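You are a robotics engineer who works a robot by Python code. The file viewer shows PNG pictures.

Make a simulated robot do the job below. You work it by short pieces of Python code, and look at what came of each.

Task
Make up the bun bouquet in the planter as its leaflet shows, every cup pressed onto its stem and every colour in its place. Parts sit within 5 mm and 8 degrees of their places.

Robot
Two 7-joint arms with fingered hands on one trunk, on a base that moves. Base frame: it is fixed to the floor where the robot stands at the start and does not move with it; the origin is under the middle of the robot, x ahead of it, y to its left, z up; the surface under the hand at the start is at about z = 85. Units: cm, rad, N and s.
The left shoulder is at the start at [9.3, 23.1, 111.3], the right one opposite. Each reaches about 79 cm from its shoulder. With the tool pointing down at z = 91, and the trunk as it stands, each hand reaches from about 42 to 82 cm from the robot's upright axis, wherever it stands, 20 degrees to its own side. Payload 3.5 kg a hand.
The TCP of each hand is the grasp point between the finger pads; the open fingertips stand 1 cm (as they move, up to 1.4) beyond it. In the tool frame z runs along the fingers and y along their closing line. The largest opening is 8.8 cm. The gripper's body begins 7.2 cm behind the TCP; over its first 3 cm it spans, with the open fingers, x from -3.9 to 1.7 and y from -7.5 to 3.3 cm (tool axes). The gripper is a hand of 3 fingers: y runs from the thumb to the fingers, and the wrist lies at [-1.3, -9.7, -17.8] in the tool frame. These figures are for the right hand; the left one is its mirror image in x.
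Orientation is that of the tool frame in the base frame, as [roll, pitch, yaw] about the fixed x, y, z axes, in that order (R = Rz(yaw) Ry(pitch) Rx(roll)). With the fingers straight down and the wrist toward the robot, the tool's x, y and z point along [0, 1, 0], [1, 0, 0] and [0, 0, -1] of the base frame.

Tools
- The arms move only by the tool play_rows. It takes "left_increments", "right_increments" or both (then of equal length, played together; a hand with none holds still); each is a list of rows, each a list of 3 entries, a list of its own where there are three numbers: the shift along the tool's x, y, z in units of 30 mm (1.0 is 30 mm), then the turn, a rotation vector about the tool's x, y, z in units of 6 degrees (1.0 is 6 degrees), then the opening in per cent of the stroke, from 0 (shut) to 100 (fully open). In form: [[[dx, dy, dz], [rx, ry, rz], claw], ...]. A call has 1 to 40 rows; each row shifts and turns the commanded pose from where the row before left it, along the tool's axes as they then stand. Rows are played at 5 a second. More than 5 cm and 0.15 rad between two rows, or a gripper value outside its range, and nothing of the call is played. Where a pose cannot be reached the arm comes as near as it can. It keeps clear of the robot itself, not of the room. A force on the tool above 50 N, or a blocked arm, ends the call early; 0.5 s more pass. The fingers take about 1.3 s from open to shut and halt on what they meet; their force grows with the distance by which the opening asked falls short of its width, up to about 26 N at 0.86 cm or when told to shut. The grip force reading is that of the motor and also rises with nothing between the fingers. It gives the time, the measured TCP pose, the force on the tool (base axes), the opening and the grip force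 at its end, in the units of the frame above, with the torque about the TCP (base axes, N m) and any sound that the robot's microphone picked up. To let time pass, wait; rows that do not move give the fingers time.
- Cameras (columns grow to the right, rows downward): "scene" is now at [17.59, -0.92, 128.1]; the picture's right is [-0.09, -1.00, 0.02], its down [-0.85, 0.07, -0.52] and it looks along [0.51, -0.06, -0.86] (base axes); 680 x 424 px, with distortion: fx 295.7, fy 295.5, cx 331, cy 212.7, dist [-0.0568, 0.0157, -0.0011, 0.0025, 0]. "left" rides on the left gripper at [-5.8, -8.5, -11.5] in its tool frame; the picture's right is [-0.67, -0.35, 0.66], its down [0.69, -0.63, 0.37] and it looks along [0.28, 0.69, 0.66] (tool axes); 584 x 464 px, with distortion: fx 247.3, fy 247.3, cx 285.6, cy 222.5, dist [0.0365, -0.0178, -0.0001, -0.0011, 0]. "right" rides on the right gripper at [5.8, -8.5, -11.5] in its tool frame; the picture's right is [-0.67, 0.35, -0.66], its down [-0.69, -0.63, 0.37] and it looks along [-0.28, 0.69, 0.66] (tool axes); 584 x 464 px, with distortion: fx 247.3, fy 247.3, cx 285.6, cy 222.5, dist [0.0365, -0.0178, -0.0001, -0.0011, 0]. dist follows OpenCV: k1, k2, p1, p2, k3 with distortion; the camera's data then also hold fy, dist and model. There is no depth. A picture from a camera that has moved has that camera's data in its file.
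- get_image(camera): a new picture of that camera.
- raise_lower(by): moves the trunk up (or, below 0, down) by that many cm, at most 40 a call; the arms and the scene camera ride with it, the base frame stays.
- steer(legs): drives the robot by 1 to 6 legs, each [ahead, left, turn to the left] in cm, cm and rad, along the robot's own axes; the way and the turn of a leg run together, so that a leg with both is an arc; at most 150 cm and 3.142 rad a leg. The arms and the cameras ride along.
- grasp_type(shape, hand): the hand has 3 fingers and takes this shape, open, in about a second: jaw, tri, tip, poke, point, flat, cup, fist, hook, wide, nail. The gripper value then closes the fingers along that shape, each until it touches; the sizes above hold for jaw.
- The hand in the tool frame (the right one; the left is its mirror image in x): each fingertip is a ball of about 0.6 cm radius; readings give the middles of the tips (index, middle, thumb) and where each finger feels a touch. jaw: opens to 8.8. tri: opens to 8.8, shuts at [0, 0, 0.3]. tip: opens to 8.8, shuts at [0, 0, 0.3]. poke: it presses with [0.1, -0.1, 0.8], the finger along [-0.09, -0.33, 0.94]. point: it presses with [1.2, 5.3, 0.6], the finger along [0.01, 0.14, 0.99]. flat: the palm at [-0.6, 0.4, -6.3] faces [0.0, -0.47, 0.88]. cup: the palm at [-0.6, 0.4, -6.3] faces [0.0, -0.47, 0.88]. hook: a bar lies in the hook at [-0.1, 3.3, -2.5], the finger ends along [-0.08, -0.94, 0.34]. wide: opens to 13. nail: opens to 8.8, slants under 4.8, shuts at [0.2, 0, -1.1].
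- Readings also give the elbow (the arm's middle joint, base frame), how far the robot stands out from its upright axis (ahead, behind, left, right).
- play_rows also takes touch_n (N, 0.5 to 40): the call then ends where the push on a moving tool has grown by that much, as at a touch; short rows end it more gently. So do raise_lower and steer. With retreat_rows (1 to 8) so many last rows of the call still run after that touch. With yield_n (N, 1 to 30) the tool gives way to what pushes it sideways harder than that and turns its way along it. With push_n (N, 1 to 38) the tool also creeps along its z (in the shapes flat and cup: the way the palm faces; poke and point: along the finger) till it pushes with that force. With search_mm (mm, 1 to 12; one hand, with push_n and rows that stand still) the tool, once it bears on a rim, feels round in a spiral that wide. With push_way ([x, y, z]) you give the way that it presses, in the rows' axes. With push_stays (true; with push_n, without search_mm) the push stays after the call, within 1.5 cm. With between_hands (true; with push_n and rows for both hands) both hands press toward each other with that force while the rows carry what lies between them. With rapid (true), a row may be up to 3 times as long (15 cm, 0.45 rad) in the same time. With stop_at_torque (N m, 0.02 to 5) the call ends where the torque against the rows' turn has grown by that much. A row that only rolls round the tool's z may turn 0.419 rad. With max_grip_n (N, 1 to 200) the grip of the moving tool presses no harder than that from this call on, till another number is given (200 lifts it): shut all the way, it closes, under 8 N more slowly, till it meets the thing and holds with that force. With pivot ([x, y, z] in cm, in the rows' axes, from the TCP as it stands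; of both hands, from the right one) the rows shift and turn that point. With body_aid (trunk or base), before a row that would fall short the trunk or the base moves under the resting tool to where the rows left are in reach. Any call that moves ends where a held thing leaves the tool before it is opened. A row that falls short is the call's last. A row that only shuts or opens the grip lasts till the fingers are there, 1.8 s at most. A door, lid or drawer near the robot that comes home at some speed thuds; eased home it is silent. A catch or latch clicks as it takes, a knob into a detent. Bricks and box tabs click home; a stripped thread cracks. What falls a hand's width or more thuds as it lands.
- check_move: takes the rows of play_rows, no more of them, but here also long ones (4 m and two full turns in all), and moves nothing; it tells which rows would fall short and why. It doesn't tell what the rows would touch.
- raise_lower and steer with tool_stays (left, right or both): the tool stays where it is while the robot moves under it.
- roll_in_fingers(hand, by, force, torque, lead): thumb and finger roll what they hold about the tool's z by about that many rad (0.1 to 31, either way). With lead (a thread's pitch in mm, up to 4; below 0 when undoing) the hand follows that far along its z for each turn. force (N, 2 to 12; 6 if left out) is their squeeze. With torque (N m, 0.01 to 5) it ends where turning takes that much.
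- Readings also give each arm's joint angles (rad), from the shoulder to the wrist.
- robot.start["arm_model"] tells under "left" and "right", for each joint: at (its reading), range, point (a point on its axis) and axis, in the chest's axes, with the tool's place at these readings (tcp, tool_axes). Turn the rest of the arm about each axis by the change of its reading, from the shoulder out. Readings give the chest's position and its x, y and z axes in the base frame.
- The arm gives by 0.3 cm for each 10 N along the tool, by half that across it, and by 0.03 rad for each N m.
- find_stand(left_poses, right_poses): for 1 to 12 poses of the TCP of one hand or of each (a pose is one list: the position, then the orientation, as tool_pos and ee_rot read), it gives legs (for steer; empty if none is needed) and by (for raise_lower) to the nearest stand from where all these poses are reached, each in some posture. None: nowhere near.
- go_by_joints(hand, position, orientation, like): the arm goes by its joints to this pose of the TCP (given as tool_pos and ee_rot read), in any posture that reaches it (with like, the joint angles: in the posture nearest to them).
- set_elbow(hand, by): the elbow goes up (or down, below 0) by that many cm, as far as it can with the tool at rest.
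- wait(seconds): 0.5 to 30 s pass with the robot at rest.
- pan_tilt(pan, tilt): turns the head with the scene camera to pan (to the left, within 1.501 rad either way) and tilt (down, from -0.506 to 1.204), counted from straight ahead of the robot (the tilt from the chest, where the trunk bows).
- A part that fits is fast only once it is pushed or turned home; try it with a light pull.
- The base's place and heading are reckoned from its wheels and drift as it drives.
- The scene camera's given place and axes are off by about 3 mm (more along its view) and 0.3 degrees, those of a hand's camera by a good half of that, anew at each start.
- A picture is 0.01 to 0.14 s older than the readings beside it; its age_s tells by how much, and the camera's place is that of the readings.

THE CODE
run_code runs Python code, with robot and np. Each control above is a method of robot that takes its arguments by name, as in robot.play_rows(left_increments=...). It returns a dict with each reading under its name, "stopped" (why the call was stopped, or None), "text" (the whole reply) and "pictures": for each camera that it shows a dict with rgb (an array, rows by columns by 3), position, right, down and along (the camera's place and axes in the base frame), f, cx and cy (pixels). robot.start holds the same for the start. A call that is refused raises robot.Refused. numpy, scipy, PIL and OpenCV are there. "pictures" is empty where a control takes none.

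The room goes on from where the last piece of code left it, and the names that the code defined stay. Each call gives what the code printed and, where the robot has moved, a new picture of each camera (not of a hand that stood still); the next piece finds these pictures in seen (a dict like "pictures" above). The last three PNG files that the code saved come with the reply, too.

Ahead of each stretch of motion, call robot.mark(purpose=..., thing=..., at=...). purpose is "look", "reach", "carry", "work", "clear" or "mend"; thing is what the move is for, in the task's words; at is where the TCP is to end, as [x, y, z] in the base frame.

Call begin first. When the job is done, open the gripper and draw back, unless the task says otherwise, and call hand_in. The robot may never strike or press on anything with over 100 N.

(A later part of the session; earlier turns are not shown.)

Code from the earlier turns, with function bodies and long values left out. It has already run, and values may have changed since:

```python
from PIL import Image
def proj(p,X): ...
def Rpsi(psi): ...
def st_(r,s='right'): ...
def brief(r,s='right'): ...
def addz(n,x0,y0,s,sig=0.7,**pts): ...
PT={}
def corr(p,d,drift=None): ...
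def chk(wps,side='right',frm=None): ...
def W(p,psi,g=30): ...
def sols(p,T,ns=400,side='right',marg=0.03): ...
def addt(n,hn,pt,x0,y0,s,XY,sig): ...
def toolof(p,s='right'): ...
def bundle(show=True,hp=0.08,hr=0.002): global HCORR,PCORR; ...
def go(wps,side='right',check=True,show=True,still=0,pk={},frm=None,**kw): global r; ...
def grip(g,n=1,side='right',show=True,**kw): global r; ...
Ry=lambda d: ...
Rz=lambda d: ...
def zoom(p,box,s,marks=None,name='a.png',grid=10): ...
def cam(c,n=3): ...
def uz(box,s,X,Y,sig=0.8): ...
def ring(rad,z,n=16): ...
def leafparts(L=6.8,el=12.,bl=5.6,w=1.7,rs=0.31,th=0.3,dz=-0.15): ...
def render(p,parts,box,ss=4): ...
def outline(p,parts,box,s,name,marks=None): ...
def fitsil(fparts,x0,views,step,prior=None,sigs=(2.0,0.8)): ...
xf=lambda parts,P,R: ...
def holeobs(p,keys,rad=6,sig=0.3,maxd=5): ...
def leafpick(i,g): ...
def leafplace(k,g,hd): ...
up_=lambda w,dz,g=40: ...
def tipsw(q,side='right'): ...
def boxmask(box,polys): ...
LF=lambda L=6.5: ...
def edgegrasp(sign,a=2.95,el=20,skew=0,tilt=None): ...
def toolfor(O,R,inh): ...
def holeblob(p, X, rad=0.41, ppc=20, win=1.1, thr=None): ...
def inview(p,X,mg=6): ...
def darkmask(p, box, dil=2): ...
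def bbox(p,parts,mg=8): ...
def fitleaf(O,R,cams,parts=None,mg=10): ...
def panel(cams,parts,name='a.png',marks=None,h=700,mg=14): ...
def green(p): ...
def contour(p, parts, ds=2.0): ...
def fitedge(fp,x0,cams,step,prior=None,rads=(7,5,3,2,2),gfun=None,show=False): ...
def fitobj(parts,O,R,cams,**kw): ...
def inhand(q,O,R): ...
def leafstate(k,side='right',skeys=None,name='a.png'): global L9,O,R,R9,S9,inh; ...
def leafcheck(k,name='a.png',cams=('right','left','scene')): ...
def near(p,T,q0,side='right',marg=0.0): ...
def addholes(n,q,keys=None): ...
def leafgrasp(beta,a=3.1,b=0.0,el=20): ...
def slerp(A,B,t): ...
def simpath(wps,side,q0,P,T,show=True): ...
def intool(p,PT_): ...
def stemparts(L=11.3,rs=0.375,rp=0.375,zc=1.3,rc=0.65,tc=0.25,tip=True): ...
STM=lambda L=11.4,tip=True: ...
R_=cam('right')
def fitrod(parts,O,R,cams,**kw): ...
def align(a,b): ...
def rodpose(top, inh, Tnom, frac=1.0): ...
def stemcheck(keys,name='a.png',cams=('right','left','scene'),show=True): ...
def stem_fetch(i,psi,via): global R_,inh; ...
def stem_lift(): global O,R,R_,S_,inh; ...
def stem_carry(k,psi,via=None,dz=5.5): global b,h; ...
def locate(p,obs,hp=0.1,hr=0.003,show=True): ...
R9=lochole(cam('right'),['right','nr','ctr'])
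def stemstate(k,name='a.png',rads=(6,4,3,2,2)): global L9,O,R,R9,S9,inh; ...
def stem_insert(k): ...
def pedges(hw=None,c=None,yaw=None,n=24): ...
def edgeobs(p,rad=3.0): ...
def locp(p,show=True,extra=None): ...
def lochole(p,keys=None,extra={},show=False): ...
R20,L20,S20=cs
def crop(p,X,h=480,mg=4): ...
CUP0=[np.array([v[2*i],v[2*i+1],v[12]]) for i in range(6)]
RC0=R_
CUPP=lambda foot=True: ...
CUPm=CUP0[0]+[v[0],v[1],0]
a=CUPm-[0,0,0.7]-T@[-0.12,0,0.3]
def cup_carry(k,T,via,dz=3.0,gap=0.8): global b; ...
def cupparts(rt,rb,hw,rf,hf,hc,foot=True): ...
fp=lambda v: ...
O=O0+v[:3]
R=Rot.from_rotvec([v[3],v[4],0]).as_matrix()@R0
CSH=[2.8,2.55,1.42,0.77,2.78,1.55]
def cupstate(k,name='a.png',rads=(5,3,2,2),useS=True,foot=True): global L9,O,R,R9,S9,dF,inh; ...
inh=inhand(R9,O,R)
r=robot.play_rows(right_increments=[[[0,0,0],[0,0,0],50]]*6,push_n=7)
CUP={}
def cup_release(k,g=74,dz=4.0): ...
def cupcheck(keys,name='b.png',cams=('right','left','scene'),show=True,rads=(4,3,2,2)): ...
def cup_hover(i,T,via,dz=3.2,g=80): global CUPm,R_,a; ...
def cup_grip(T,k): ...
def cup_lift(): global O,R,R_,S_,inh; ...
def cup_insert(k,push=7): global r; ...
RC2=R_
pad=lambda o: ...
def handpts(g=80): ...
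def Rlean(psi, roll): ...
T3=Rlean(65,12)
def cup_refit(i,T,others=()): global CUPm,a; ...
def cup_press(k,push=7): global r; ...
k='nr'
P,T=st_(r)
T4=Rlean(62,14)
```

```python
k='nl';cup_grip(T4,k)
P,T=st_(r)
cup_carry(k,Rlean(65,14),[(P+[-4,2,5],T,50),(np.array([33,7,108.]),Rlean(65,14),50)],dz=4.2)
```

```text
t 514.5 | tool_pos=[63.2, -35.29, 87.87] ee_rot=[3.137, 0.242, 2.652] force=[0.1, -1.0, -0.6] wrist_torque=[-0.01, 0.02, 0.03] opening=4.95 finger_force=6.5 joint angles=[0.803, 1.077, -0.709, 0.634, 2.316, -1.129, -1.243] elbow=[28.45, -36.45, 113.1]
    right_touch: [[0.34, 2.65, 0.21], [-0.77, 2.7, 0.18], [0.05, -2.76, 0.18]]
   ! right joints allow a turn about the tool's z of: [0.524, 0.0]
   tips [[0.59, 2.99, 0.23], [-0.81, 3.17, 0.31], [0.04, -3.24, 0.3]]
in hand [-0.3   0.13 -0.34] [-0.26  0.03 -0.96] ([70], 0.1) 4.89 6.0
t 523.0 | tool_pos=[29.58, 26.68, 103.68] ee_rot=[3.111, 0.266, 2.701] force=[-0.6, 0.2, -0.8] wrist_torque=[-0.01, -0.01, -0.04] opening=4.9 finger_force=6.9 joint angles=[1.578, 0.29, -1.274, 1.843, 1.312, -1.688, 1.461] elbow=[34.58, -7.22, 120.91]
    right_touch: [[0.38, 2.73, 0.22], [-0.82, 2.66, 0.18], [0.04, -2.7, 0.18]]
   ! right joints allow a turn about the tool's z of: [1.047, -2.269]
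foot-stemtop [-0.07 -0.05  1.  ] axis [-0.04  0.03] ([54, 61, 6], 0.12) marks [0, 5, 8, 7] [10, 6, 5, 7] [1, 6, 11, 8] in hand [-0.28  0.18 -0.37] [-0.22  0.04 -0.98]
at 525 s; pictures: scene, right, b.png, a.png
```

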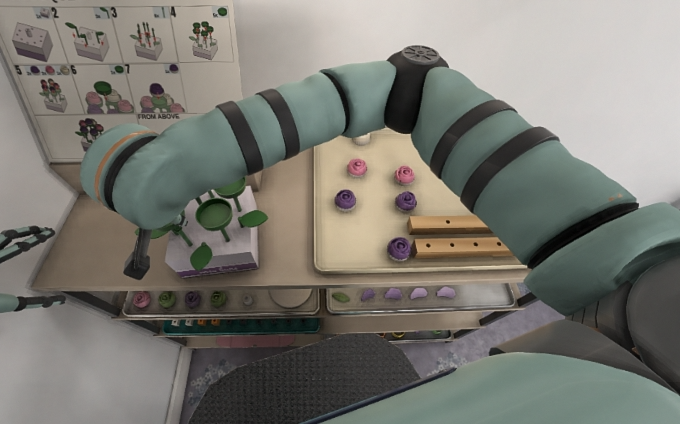

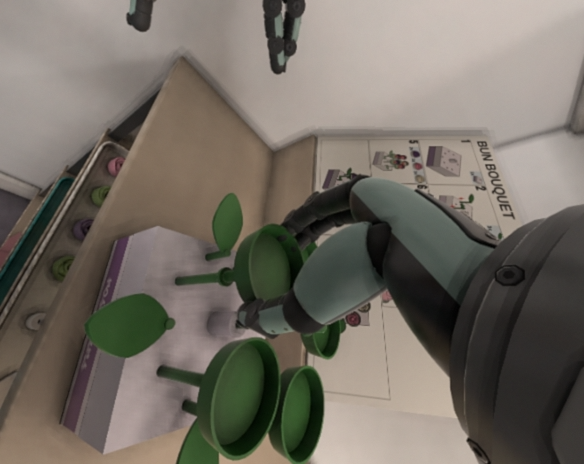

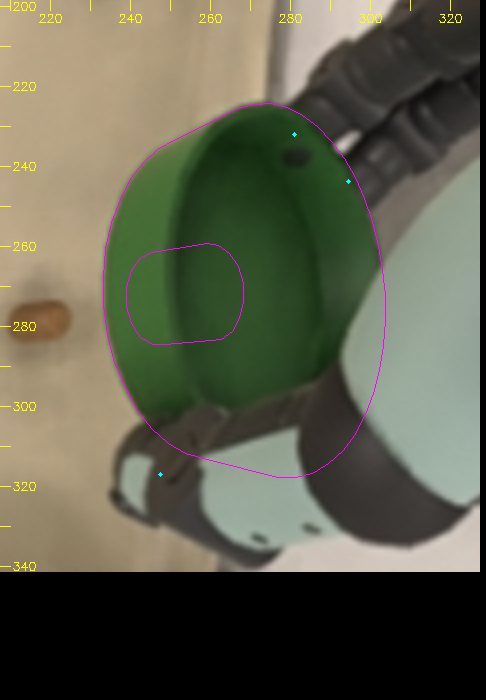

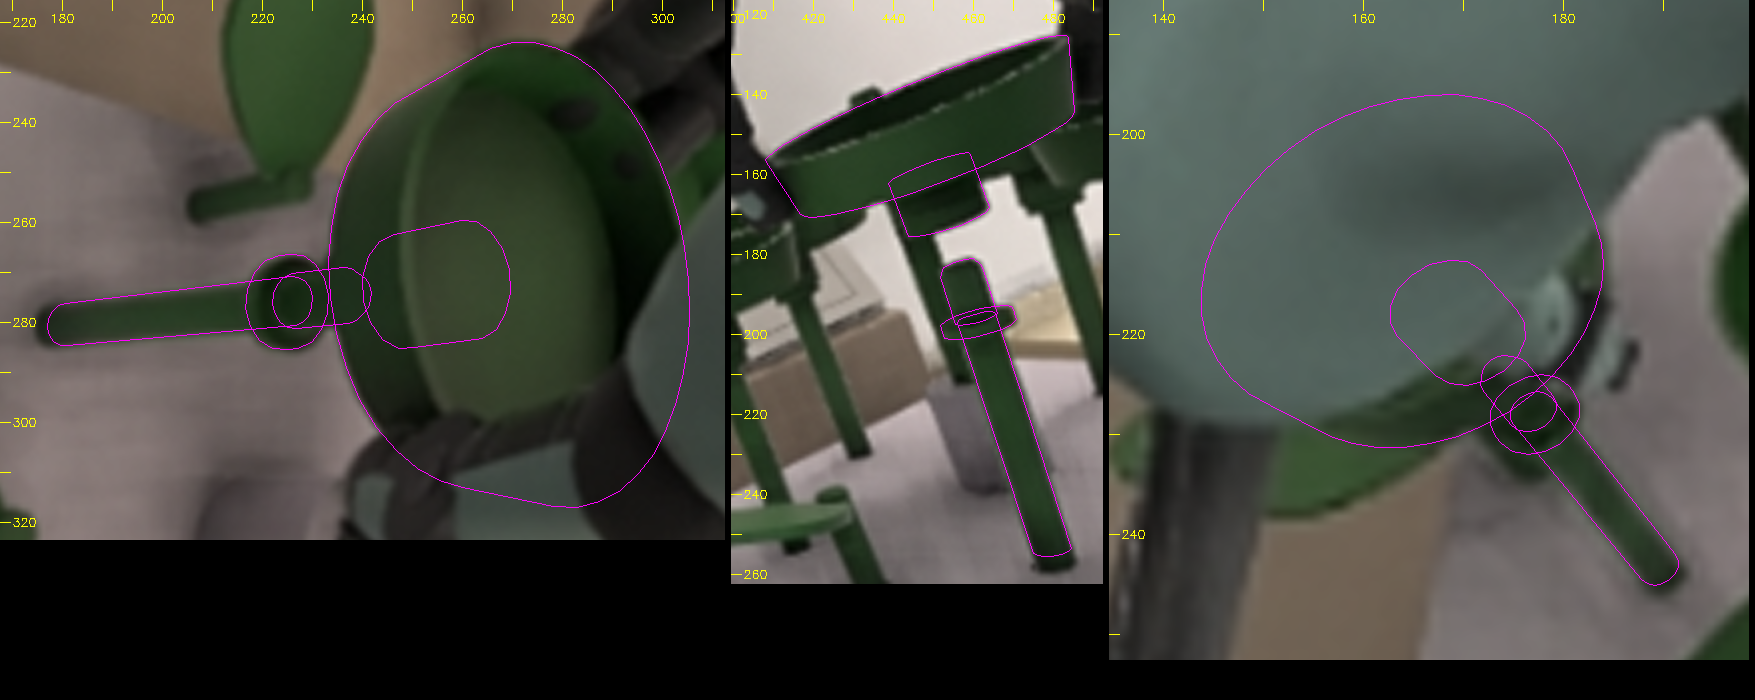

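```python
tw=tipsw(R9);cl=[[round(float(np.hypot(*(t-CUP[j][0])[:2])-2.8-0.55),2) for t in tw] for j in ('left','nr')];print('tip clearance',cl)
assert np.min(cl)>0.3
print(cup_insert('nl'))
tw=tipsw(R9);print([[round(float(np.hypot(*(t-CUP[j][0])[:2])-2.8-0.55),2) for t in tw] for j in ('left','nr')])
```

```text
tip clearance [[2.57, 1.43, 6.64], [6.09, 5.75, 1.31]]
foot-stemtop [-0.16 -0.06  0.19] axis [0.01 0.01] ([37, 71, 8], 0.16) marks [0, 6, 9, 5] [10, 7, 9, 8] [1, 6, 11, 9] in hand [-0.19  0.16 -0.42] [-0.23  0.04 -0.97]
None [-0.4, -0.7, 0.6]
foot-stemtop [ 0.19 -0.03 -0.75] axis [0.04 0.03] ([38, 29, 5], 0.24) marks [1, 6, 1, 5] [10, 5, 13, 8] [1, 6, 12, 10] in hand [-0.23  0.16 -0.42] [-0.24  0.08 -0.97]
t 534.9 | tool_pos=[29.85, 26.89, 101.1] ee_rot=[3.11, 0.221, 2.698] force=[0.2, -1.5, 2.0] wrist_torque=[-0.05, 0.03, -0.01] opening=4.57 finger_force=6.6 joint angles=[1.511, 0.284, -1.293, 1.819, 1.241, -1.616, 1.429] elbow=[34.57, -7.48, 118.69]
    right_touch: [[0.37, 2.68, 0.31], [-0.79, 2.55, 0.33], [0.05, -2.53, 0.19]]
   ! right joints allow a turn about the tool's z of: [1.047, -2.269]
   ! heard: snap
foot-stemtop [-0.04  0.32 -1.25] axis [-0.01 -0.01] ([36, 52, 8], 0.16) marks [1, 6, 11, 3] [10, 4, 13, 8] [0, 7, 13, 6] in hand [-0.25  0.21 -0.71] [-0.21  0.01 -0.98]
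True
[[2.54, 1.36, 6.14], [6.12, 5.71, 1.49]]
at 537 s; pictures: scene, right, b.png, c.png, a.png
```

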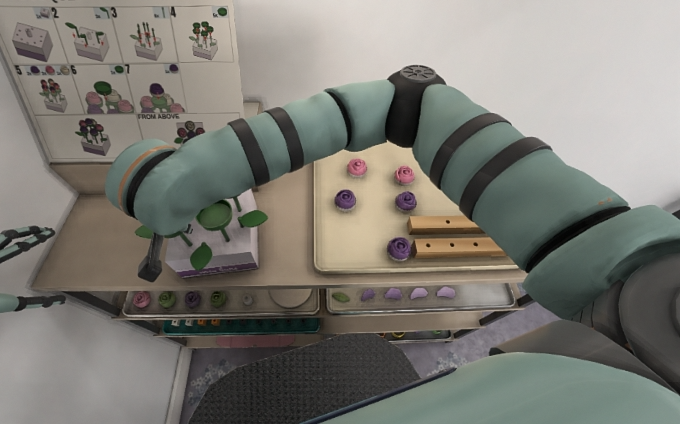

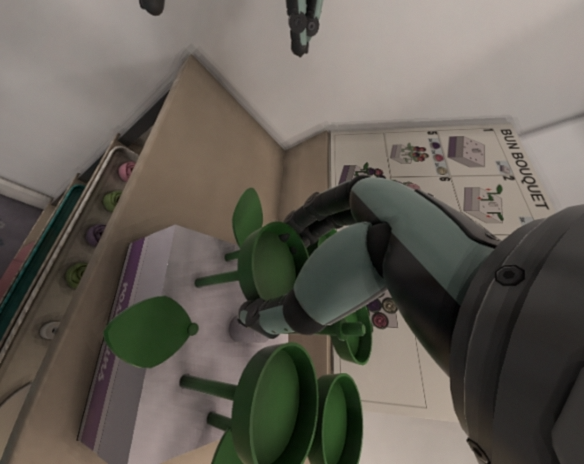

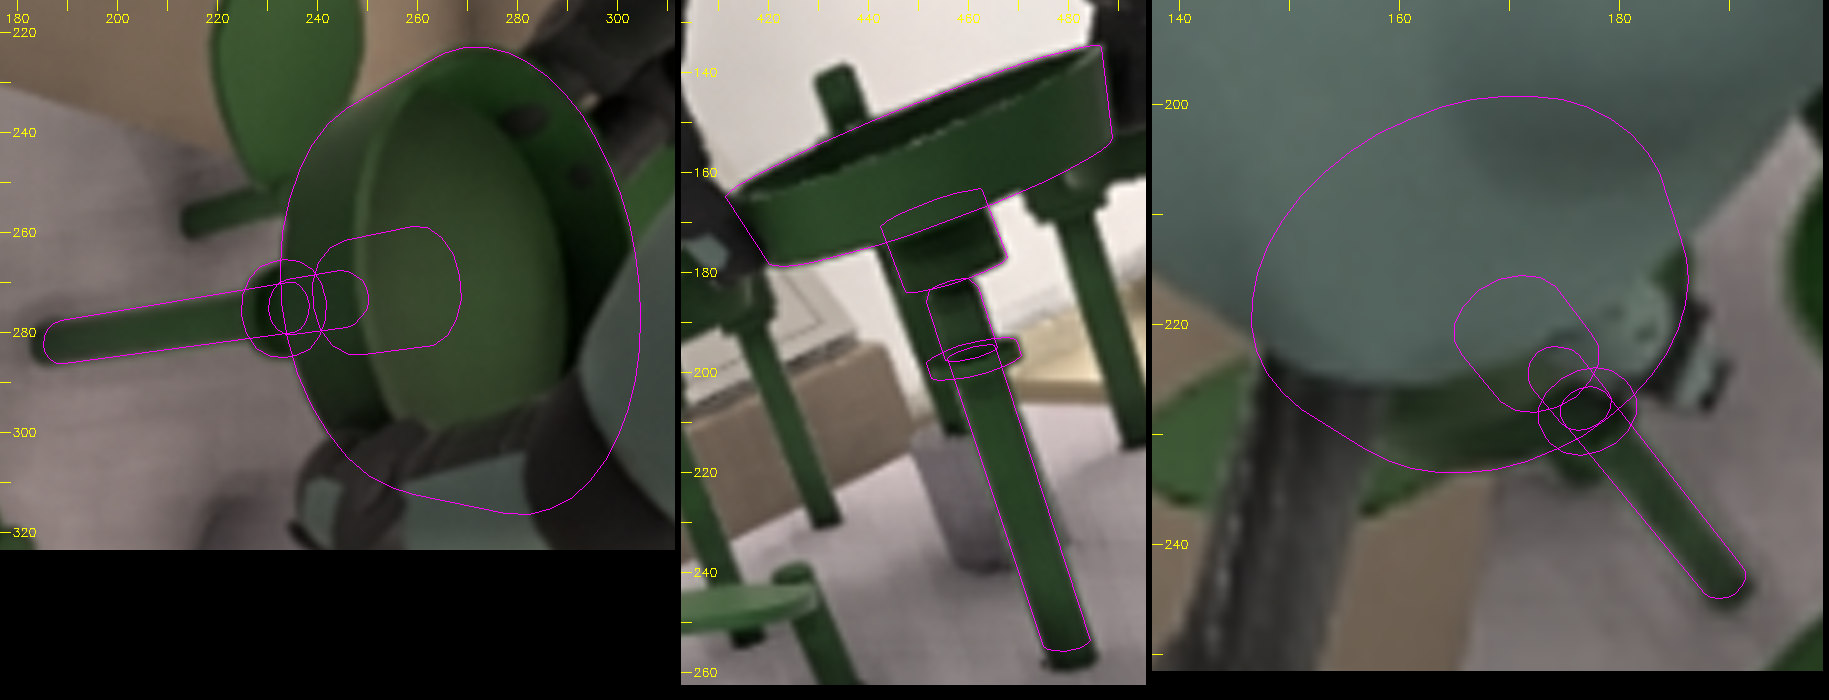

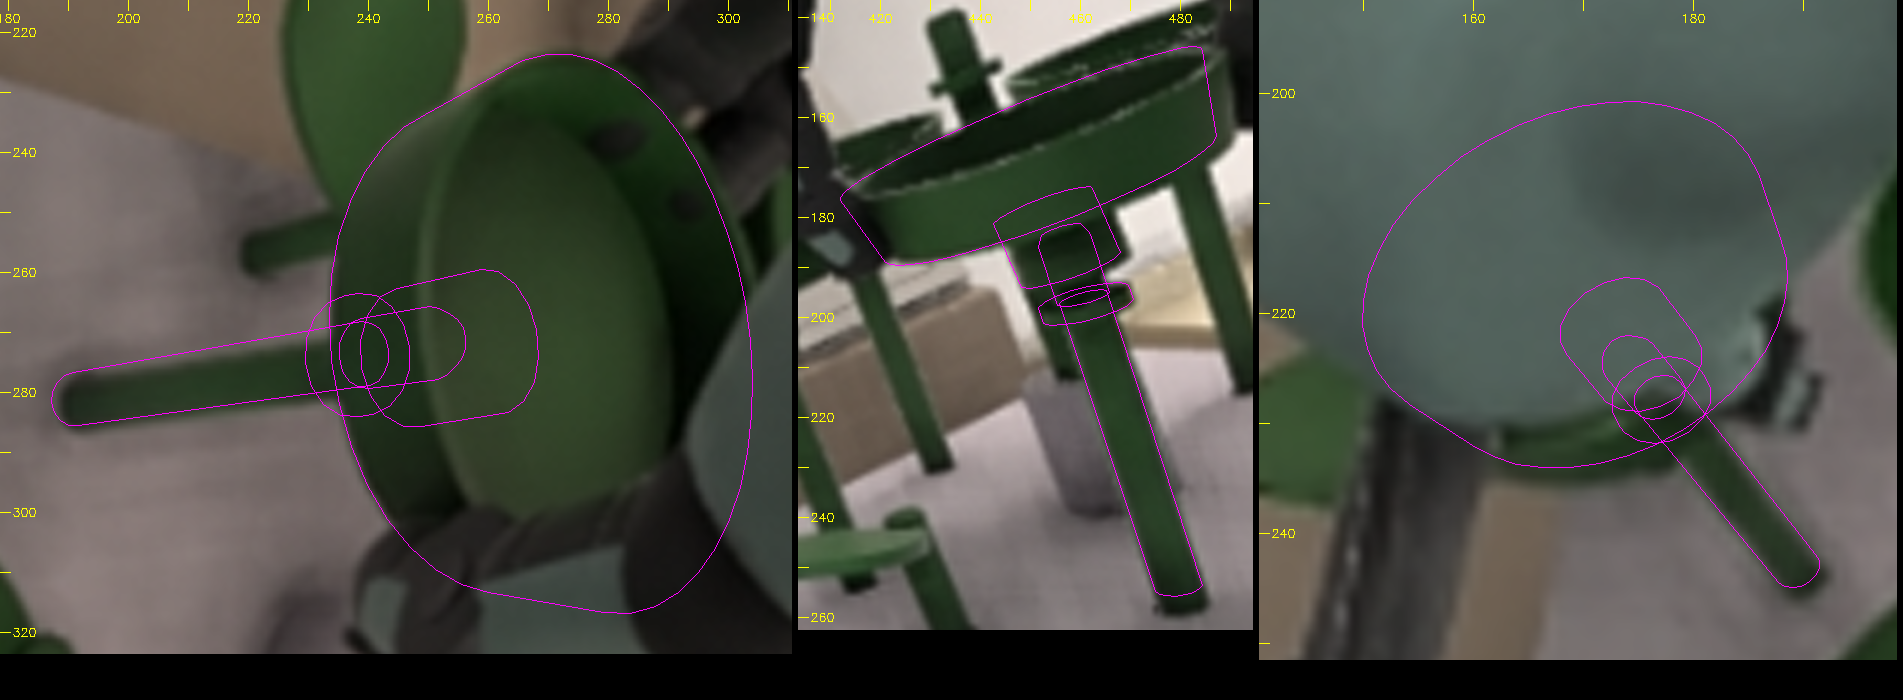

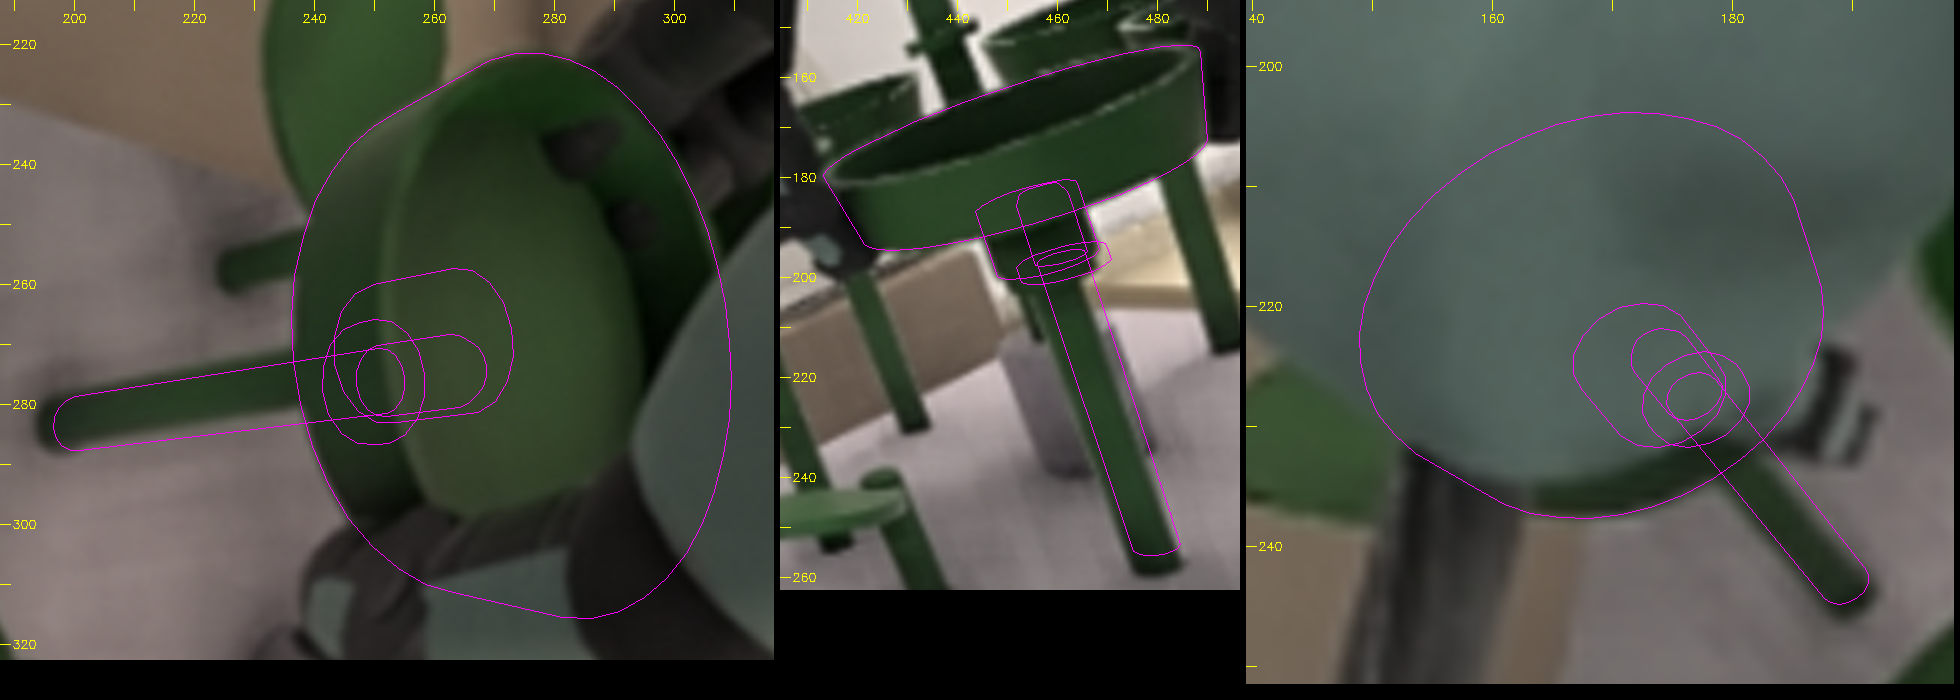

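```python
B0={'w':(62.6,-7.4),'p1':(52.5,-5.7),'p2':(51,-16),'v1':(43.3,-2.3),'v2':(43,-14.5),'v3':(32,-12.7)}
allpics=dict(PCORR);allpics.update(RC0=RC0,RC2=RC2,R_=R_,L20=L20,R20=R20,S20=S20)
for b_,xy in B0.items():
    X=np.array([*xy,87.5]);L=[]
    for k_,p in allpics.items():
        if inview(p,X,25):
            d=X-p['position'];L.append((k_,int(np.linalg.norm(d)),int(np.degrees(np.arcsin(-d[2]/np.linalg.norm(d))))))
    print(b_,L)
def bcrop(p,xy,sz=420):
    X=np.array([[xy[0]+a_,xy[1]+b_,z] for a_ in (-3,3) for b_ in (-3,3) for z in (85.4,89.8)]);c=proj(p,np.array([*xy,87.5]));rad=np.abs(proj(p,X)-c).max()*0.85
    s=max(2,int(sz/(2*rad)));hw=sz/s/2;o=zoom(p,(c[0]-hw,c[1]-hw,c[0]+hw+1,c[1]+hw+1),s,None,None);return np.pad(o,((0,20),(0,20),(0,0)))[:sz,:sz]
ims=[bcrop(RC0,B0[b_]) for b_ in ('w','p1','p2','v2')];ims2=[bcrop(PCORR['s0'],B0[b_]) for b_ in ('w','p1','v1','v3')];ims3=[bcrop(L20,B0['w']),bcrop(L20,B0['p1']),bcrop(R_,B0['w']),bcrop(PCORR['r0'],B0['v2'])]
Image.fromarray(np.concatenate([np.concatenate(i_,1) for i_ in (ims,ims2,ims3)])).save('a.png')
```

```text
w [('s0', 60, 41), ('s1', 63, 43), ('s2', 79, 47), ('s5', 79, 42), ('r2', 63, 44), ('r5', 57, 51), ('l3', 58, 55), ('l4', 65, 30), ('l5', 75, 14), ('r6', 44, 25), ('s6', 79, 42), ('r8', 49, 20), ('r7', 49, 33), ('r9', 52, 21), ('RC0', 31, 28), ('R_', 36, 22), ('L20', 75, 14), ('S20', 79, 42)]
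p1 [('s0', 53, 49), ('s1', 56, 50), ('s5', 72, 48), ('r5', 53, 57), ('l3', 53, 63), ('l4', 58, 34), ('r6', 39, 29), ('s6', 72, 48), ('r8', 44, 22), ('r7', 42, 40), ('r9', 44, 24), ('RC0', 28, 31), ('S20', 72, 48)]
p2 [('s0', 54, 47), ('s5', 73, 47), ('r0', 45, 45), ('r2', 54, 54), ('r5', 49, 63), ('l4', 64, 30), ('r6', 31, 37), ('s6', 73, 47), ('r8', 36, 28), ('r7', 47, 35), ('r9', 51, 21), ('RC0', 20, 46), ('S20', 73, 47)]
v1 [('s0', 48, 57), ('s1', 51, 58), ('s5', 66, 54), ('r5', 51, 59), ('l4', 51, 39), ('r6', 37, 31), ('s6', 66, 54), ('r8', 44, 22), ('r7', 35, 49), ('r9', 37, 30), ('S20', 66, 54)]
v2 [('s0', 49, 54), ('s5', 68, 52), ('r5', 47, 70), ('l4', 60, 33), ('r6', 28, 42), ('s6', 68, 52), ('r8', 33, 30), ('r7', 42, 39), ('r9', 47, 23), ('S20', 68, 52)]
v3 [('s0', 44, 65), ('s5', 62, 59), ('l4', 55, 36), ('r6', 27, 44), ('s6', 62, 59), ('r8', 33, 31), ('r9', 43, 25), ('S20', 62, 59)]
at 537 s; pictures: a.png
```

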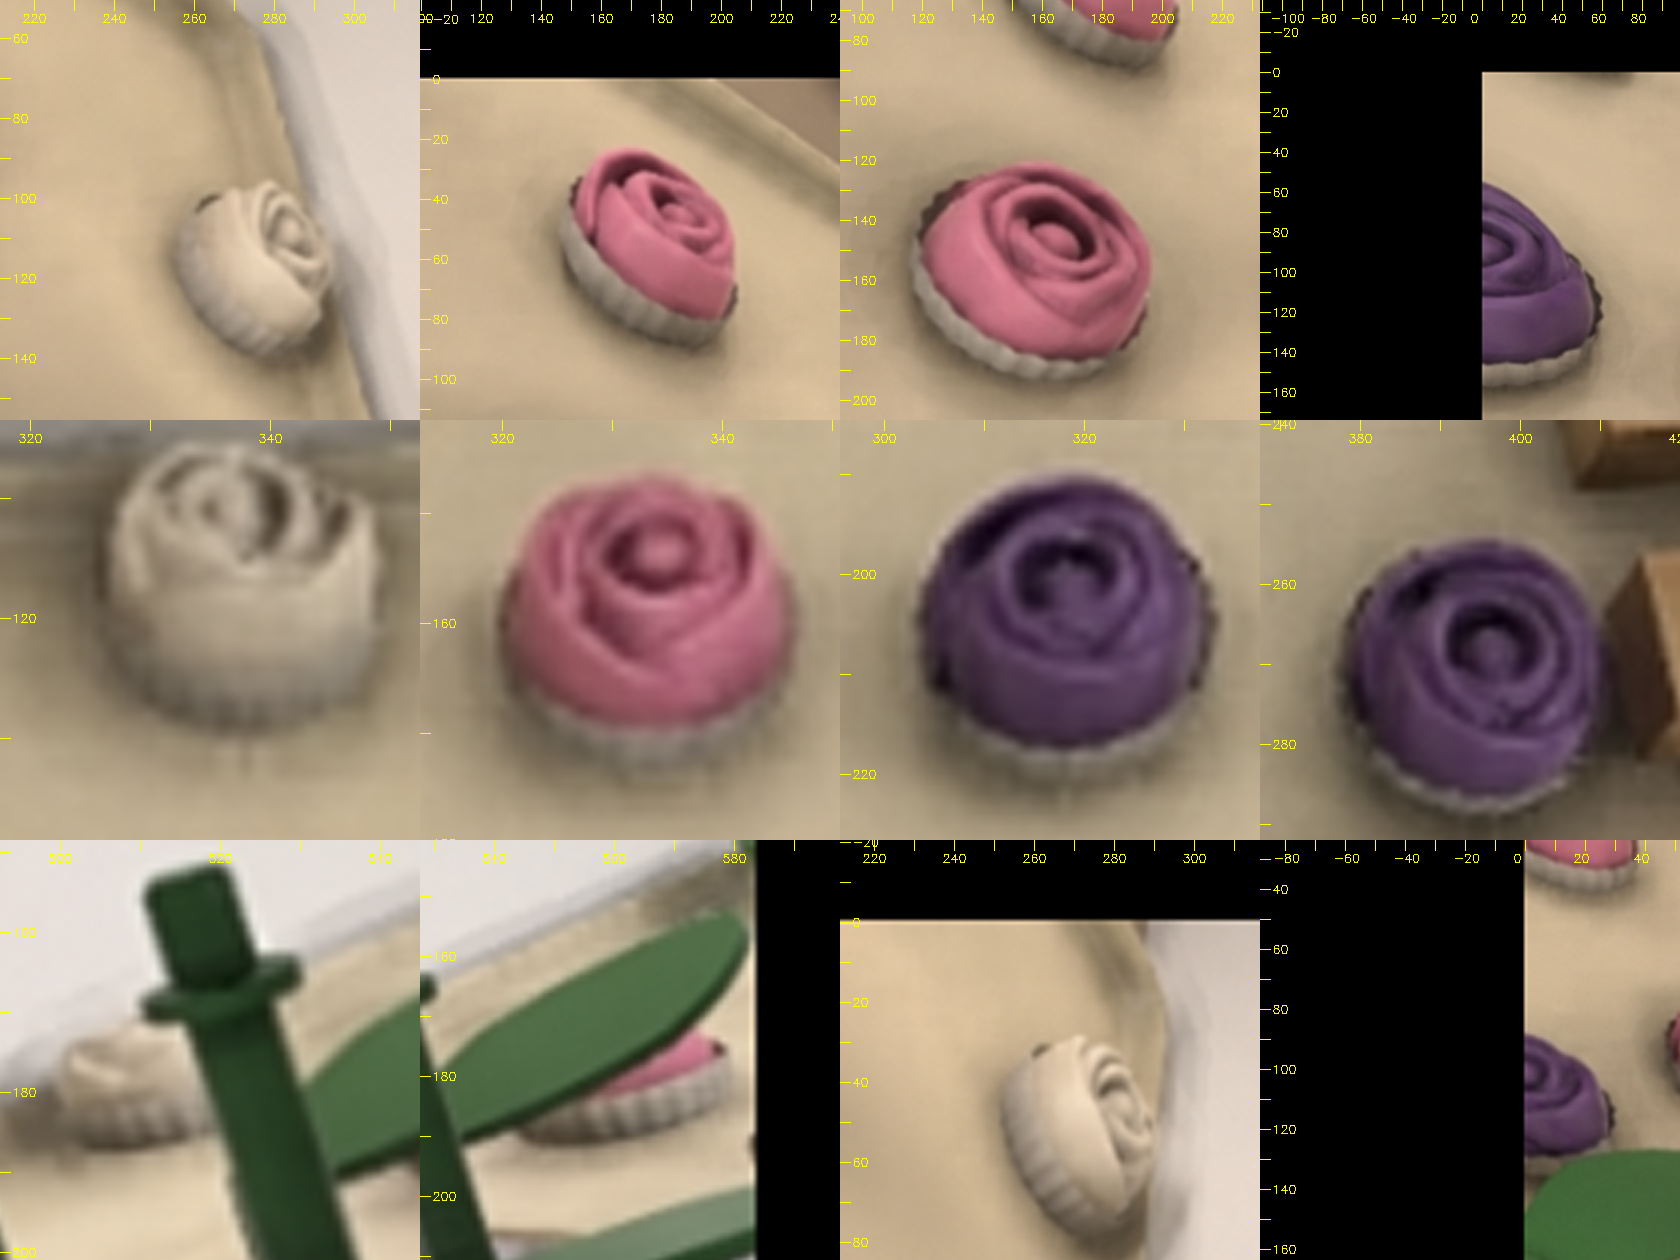

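```python
def rosy(p):
    a=p['rgb'].astype(float);R_c,G,B=a[...,0],a[...,1],a[...,2];m=(R_c+B)/2+8
    return np.clip(((R_c+B)/2-G)/m/0.10-0.6,0,1)
def bunrose(r1=2.3,z1=1.35,r2=2.15,r3=1.75,r4=0.9,zt=3.8):
    return [np.concatenate([ring(r1,z1,32),ring(r2,2.1,32),ring(r3,2.9,32),ring(r4,zt,16)])]
ks=['p1','p2','v1','v2','v3'];cams=[PCORR[k_] for k_ in ('s0','s5','r5','r6','r7','r9','l4')]+[RC0]
BUN0={}
for b_ in ks:
    cc=[p for p in cams if inview(p,np.array([*B0[b_],87.5]),25)]
    v,c=fitedge(lambda v:xf(bunrose(*v[2:]),np.array([v[0],v[1],85.48]),np.eye(3)),[*B0[b_],2.3,1.35,2.15,1.75,0.9,3.7],cc,[.03]*8,rads=(6,5,3,2,2),gfun=rosy)
    print(b_,v,c);BUN0[b_]=np.array([v[0],v[1],85.48])
    if b_=='p2': vb=v.copy();cb=cc
ps=xf(bunrose(*vb[2:])+[np.concatenate([ring(2.0,0,32),ring(2.4,1.35,32)])],BUN0['p2'],np.eye(3))
panel([cb[0],RC0,PCORR['r6'],PCORR['r9']],ps,h=500,mg=8)
```

```text
p1 [53.5  -5.83  2.47  1.39  2.28  1.63 -0.24  3.66] ([37, 26, 40, 0, 5, 0, 34, 79], 0.48)
p2 [ 50.99 -17.07   2.52   1.19   2.11   1.58   0.39   3.43] ([34, 26, 35, 34, 36, 0, 31, 103], 0.41)
v1 [43.96 -2.32  2.47  1.44  2.12  1.75  2.46  1.43] ([45, 32, 59, 16, 57, 6, 46], 0.25)
v2 [ 43.29 -16.08   2.47   1.41   2.01   1.27   1.93   2.71] ([44, 32, 49, 19, 52, 14, 37], 0.26)
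v3 [ 31.56 -12.62   2.45   1.42   2.12   1.76   1.7    3.31] ([49, 37, 41, 46, 47], 0.26)
at 537 s; pictures: a.png
```

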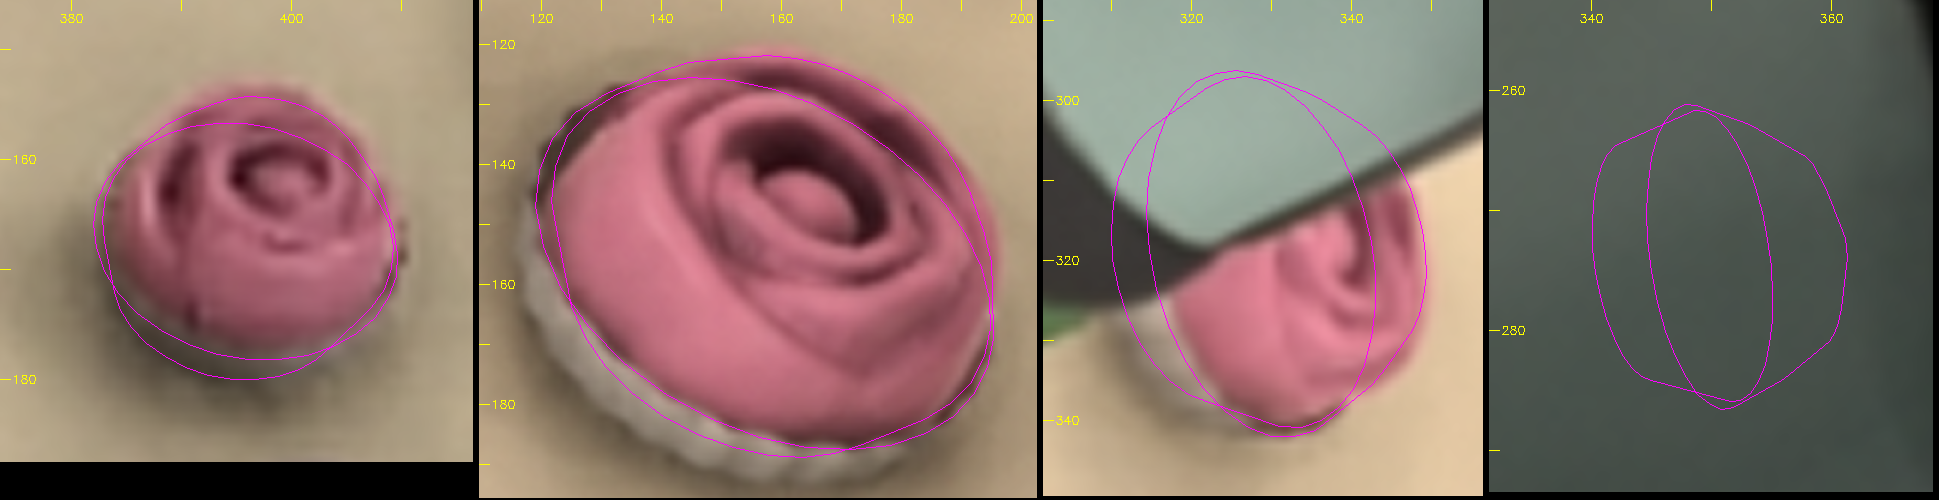

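```python
BSH=[2.4,1.4,2.12,1.68,0.8,3.5]
BROSE=lambda:bunrose(*BSH)
BCASE=lambda:[np.concatenate([ring(2.15,0,32),ring(2.5,1.4,32)])]
GH=1.55
def bun_hover(b_,T,via,dz=4.0,g=78,gf=rosy):
    global R_,a,BUNm
    gofs=lambda c:c+[0,0,GH]-T@[-0.15,0,0.3]
    a=gofs(BUN0[b_]);robot.mark(purpose='reach',thing='bun',at=a.tolist())
    go(via+[(a+[0,0,dz+4],T,g),(a+[0,0,dz],T,g)],pk=dict(rnd=7),still=1)
    R_=cam('right',2);v=np.zeros(2)
    if gf is not None:
        v,c=fitedge(lambda v:xf(BROSE(),BUN0[b_]+[v[0],v[1],0],np.eye(3)),[0,0],[R_],[.03,.03],rads=(7,5,4,3,3),gfun=gf);print('bun seen off by',v,c)
    BUNm=BUN0[b_]+[v[0],v[1],0];a=gofs(BUNm)
    panel([R_],xf(BROSE()+BCASE(),BUNm,np.eye(3)),'c.png',marks=[(tipsw(R_),(0,255,255))],mg=50)
cup_release('nl',g=72,dz=5.5)
Tb=Rpsi(30)
bun_hover('p1',Tb,[(np.array([34,12,108.]),Rlean(55,6),76)])
cs=cupcheck(['nl'],cams=('left','scene'))
```

```text
t 543.3 | tool_pos=[53.18, -5.74, 91.16] ee_rot=[3.139, -0.005, 2.097] force=[-1.2, 0.6, 0.1] wrist_torque=[0.0, 0.01, 0.0] opening=6.9 finger_force=0.0 joint angles=[0.92, 1.086, -1.031, 1.751, 1.15, -1.042, 1.021] elbow=[29.65, -35.2, 114.06]
   ! right joints allow a turn about the tool's z of: [1.396, -2.269]
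bun seen off by [-0.04 -0.08] ([88], 0.61)
nl rim-hole [-0.26  0.03  8.99] tilt 1.2 ([97, 57], 0.21)
at 545 s; pictures: scene, right, c.png, b.png
```

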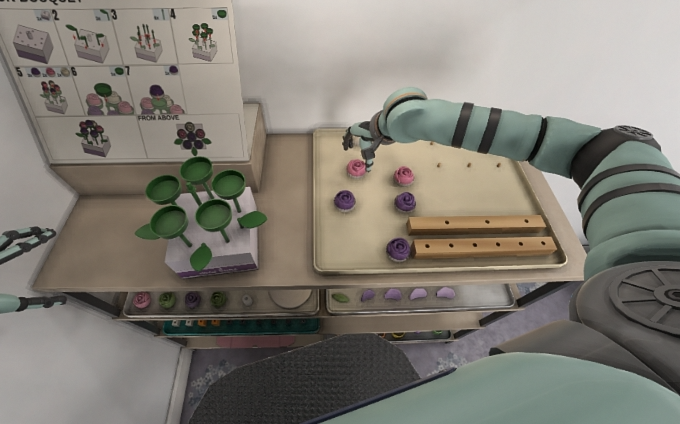

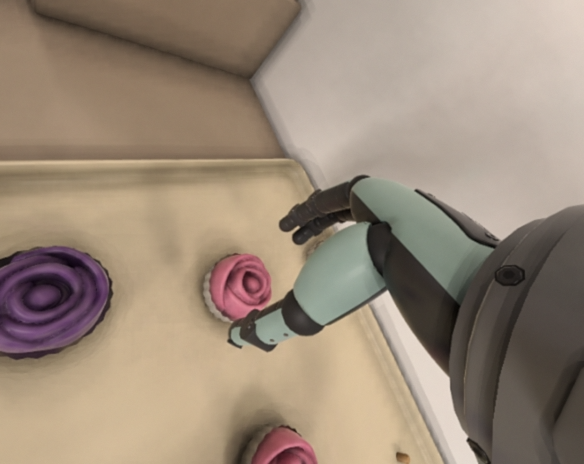

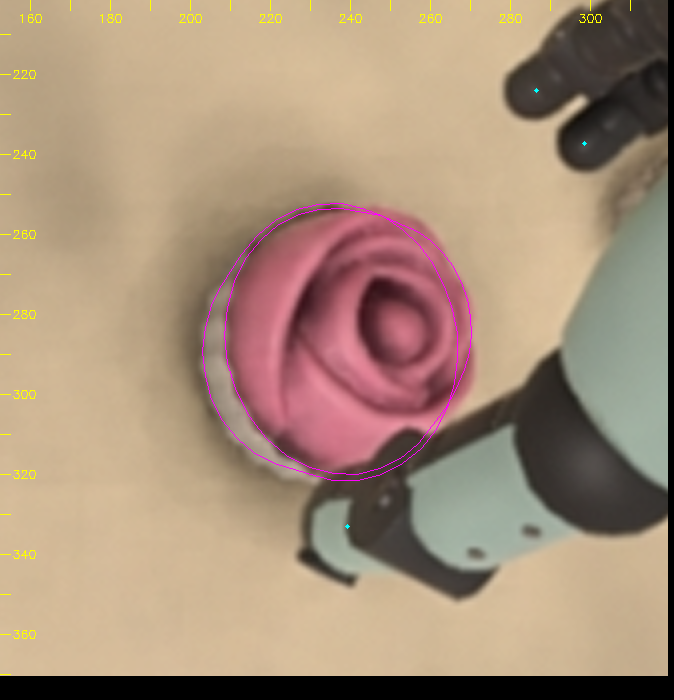

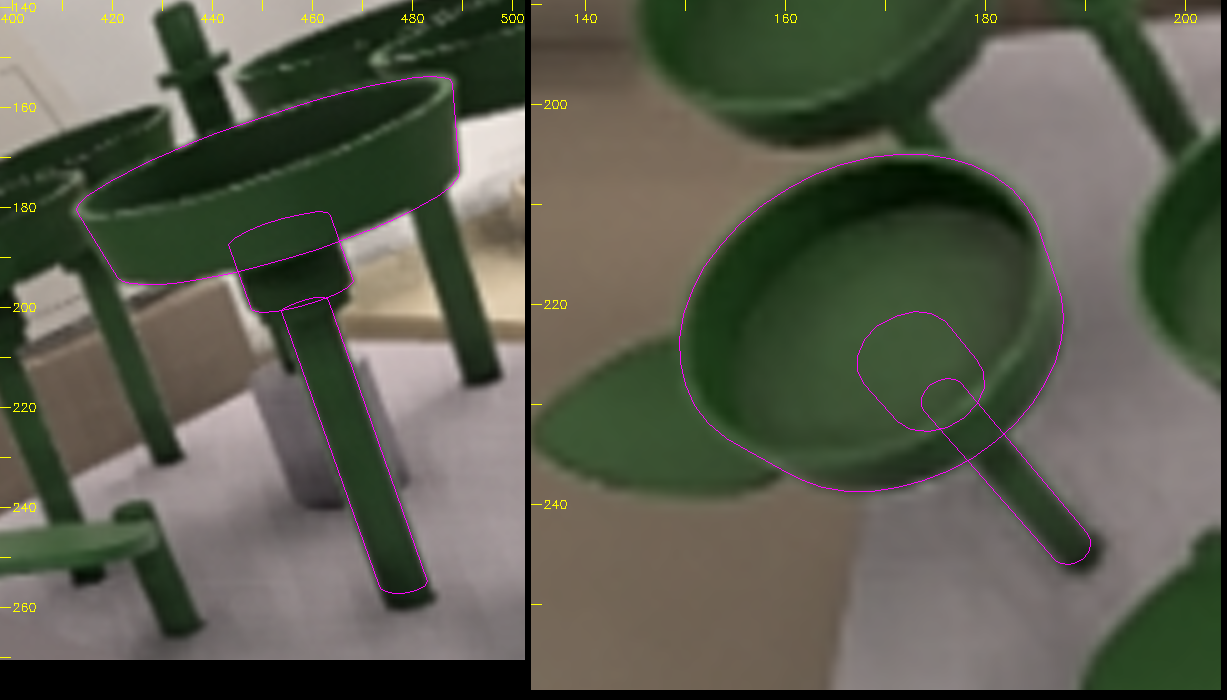

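```python
GB=42
def bun_grip(T,k,g=72,gf=rosy,fn=3):
    global R_,inh,O,R,RG
    go([(a,T,g)],frm=R_['tool'],pk=dict(vmax=1.6),check=False,show=False,touch_n=4)
    assert not r['stopped'],r['text']
    grip(GB,2,max_grip_n=fn)
    robot.mark(purpose='carry',thing='bun',at=(CUP[k][0]+[0,0,0.8]).tolist())
    P,T=st_(r);go([(P+[0,0,3.0],T,GB)],pk=dict(vmax=1.2),still=1,check=False)
    R_=cam('right',2);Ph,Th=R_['tool'];O0=Ph+T@[-0.15,0,0.3]-[0,0,GH];O,R=O0,np.eye(3);c=None
    if gf is not None:
        pri=lambda v:np.array([v[3]/0.01,v[4]/0.01,v[2]/0.03])
        O,R,c=fitrod(BROSE(),O0,np.eye(3),[R_],rads=(6,4,3,3),prior=pri,gfun=gf)
    inh=inhand(R_,O,R);print('in hand',inh[0],inh[1][:,2],c,'tips',r['right_fingertips'])
    panel([R_],xf(BROSE()+BCASE(),O,R),'b.png',marks=[(tipsw(R_),(0,255,255))],mg=25)
k='right';bun_grip(Tb,k)
```

```text
t 550.7 | tool_pos=[53.38, -5.84, 87.37] ee_rot=[-3.137, 0.002, 2.088] force=[-0.2, -0.6, 0.5] wrist_torque=[0.0, 0.0, 0.03] opening=4.34 finger_force=3.2 joint angles=[0.871, 1.026, -1.047, 1.677, 1.065, -0.988, 1.007] elbow=[29.33, -34.97, 112.14]
    right_touch: [[0.41, 2.3, 0.41], [-0.76, 2.19, 0.36], [-0.14, -2.57, 0.47]]
   ! right joints allow a turn about the tool's z of: [1.571, -1.92]
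   tips [[0.47, 2.76, 0.21], [-0.86, 2.72, 0.37], [0.0, -2.93, 0.15]]
t 551.9 | tool_pos=[53.54, -5.84, 89.1] ee_rot=[-3.137, 0.0, 2.088] force=[0.4, -0.4, 0.0] wrist_torque=[-0.02, -0.02, -0.03] opening=3.38 finger_force=2.9 joint angles=[0.892, 1.047, -1.037, 1.703, 1.105, -1.021, 1.014] elbow=[29.67, -34.68, 112.92]
   ! right joints allow a turn about the tool's z of: [1.571, -2.094]
   ! stopped in row 4 (right hand): the held thing left the tool; the commanded pose is now the measured one
in hand [ 0.08 -1.51  1.86] [-0.01 -0.   -1.  ] ([24], 0.71) tips [[0.51, 2.21, 0.3], [-0.88, 2.33, 0.32], [0.16, -2.16, 0.16]]
at 552 s; pictures: scene, right, b.png
```

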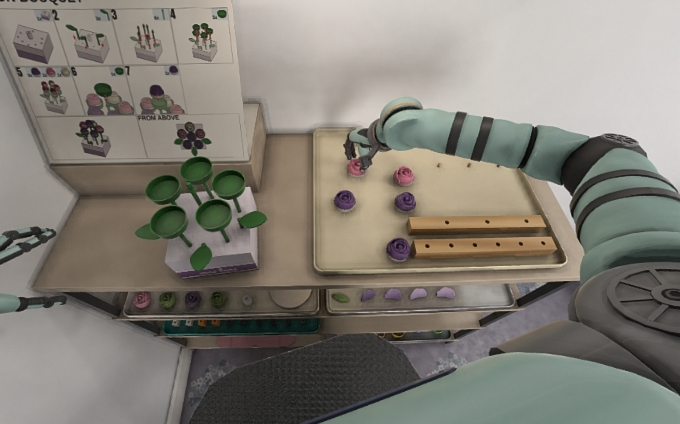

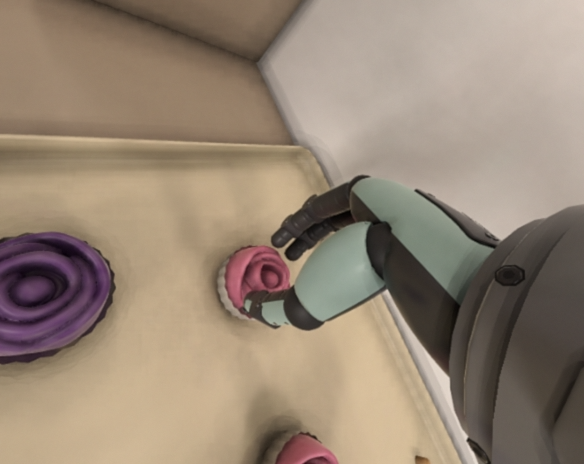

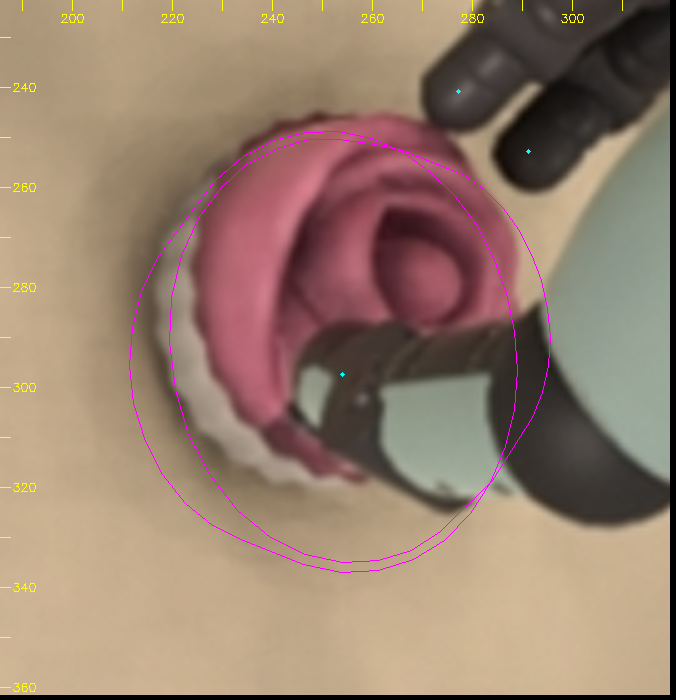

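```python
P,T=st_(r);robot.mark(purpose='mend',thing='bun',at=(P-[0,0,2.3]).tolist())
grip(74,1,show=False)
R_=cam('right',3);S_=locp(cam('scene',3),False)
v,c=fitedge(lambda v:xf(BROSE(),BUN0['p1']+[v[0],v[1],0],np.eye(3)),[0,0],[R_],[.03,.03],rads=(7,5,4,3,3),gfun=rosy);print(v,c,R_['tool'][0],r['right_tool_pos'])
BUNm=BUN0['p1']+[v[0],v[1],0]
panel([R_,S_],xf(BROSE()+BCASE(),BUNm,np.eye(3)),'c.png',marks=[(tipsw(R_),(0,255,255))],mg=20)
zoom(R_,(0,220,130,375),6,None,'a.png');
```

```text
[ 0.3 -0.3] ([84], 0.55) [53.62 -5.87 89.03] [53.52, -5.81, 89.06]
at 555 s; pictures: scene, right, c.png, a.png
```

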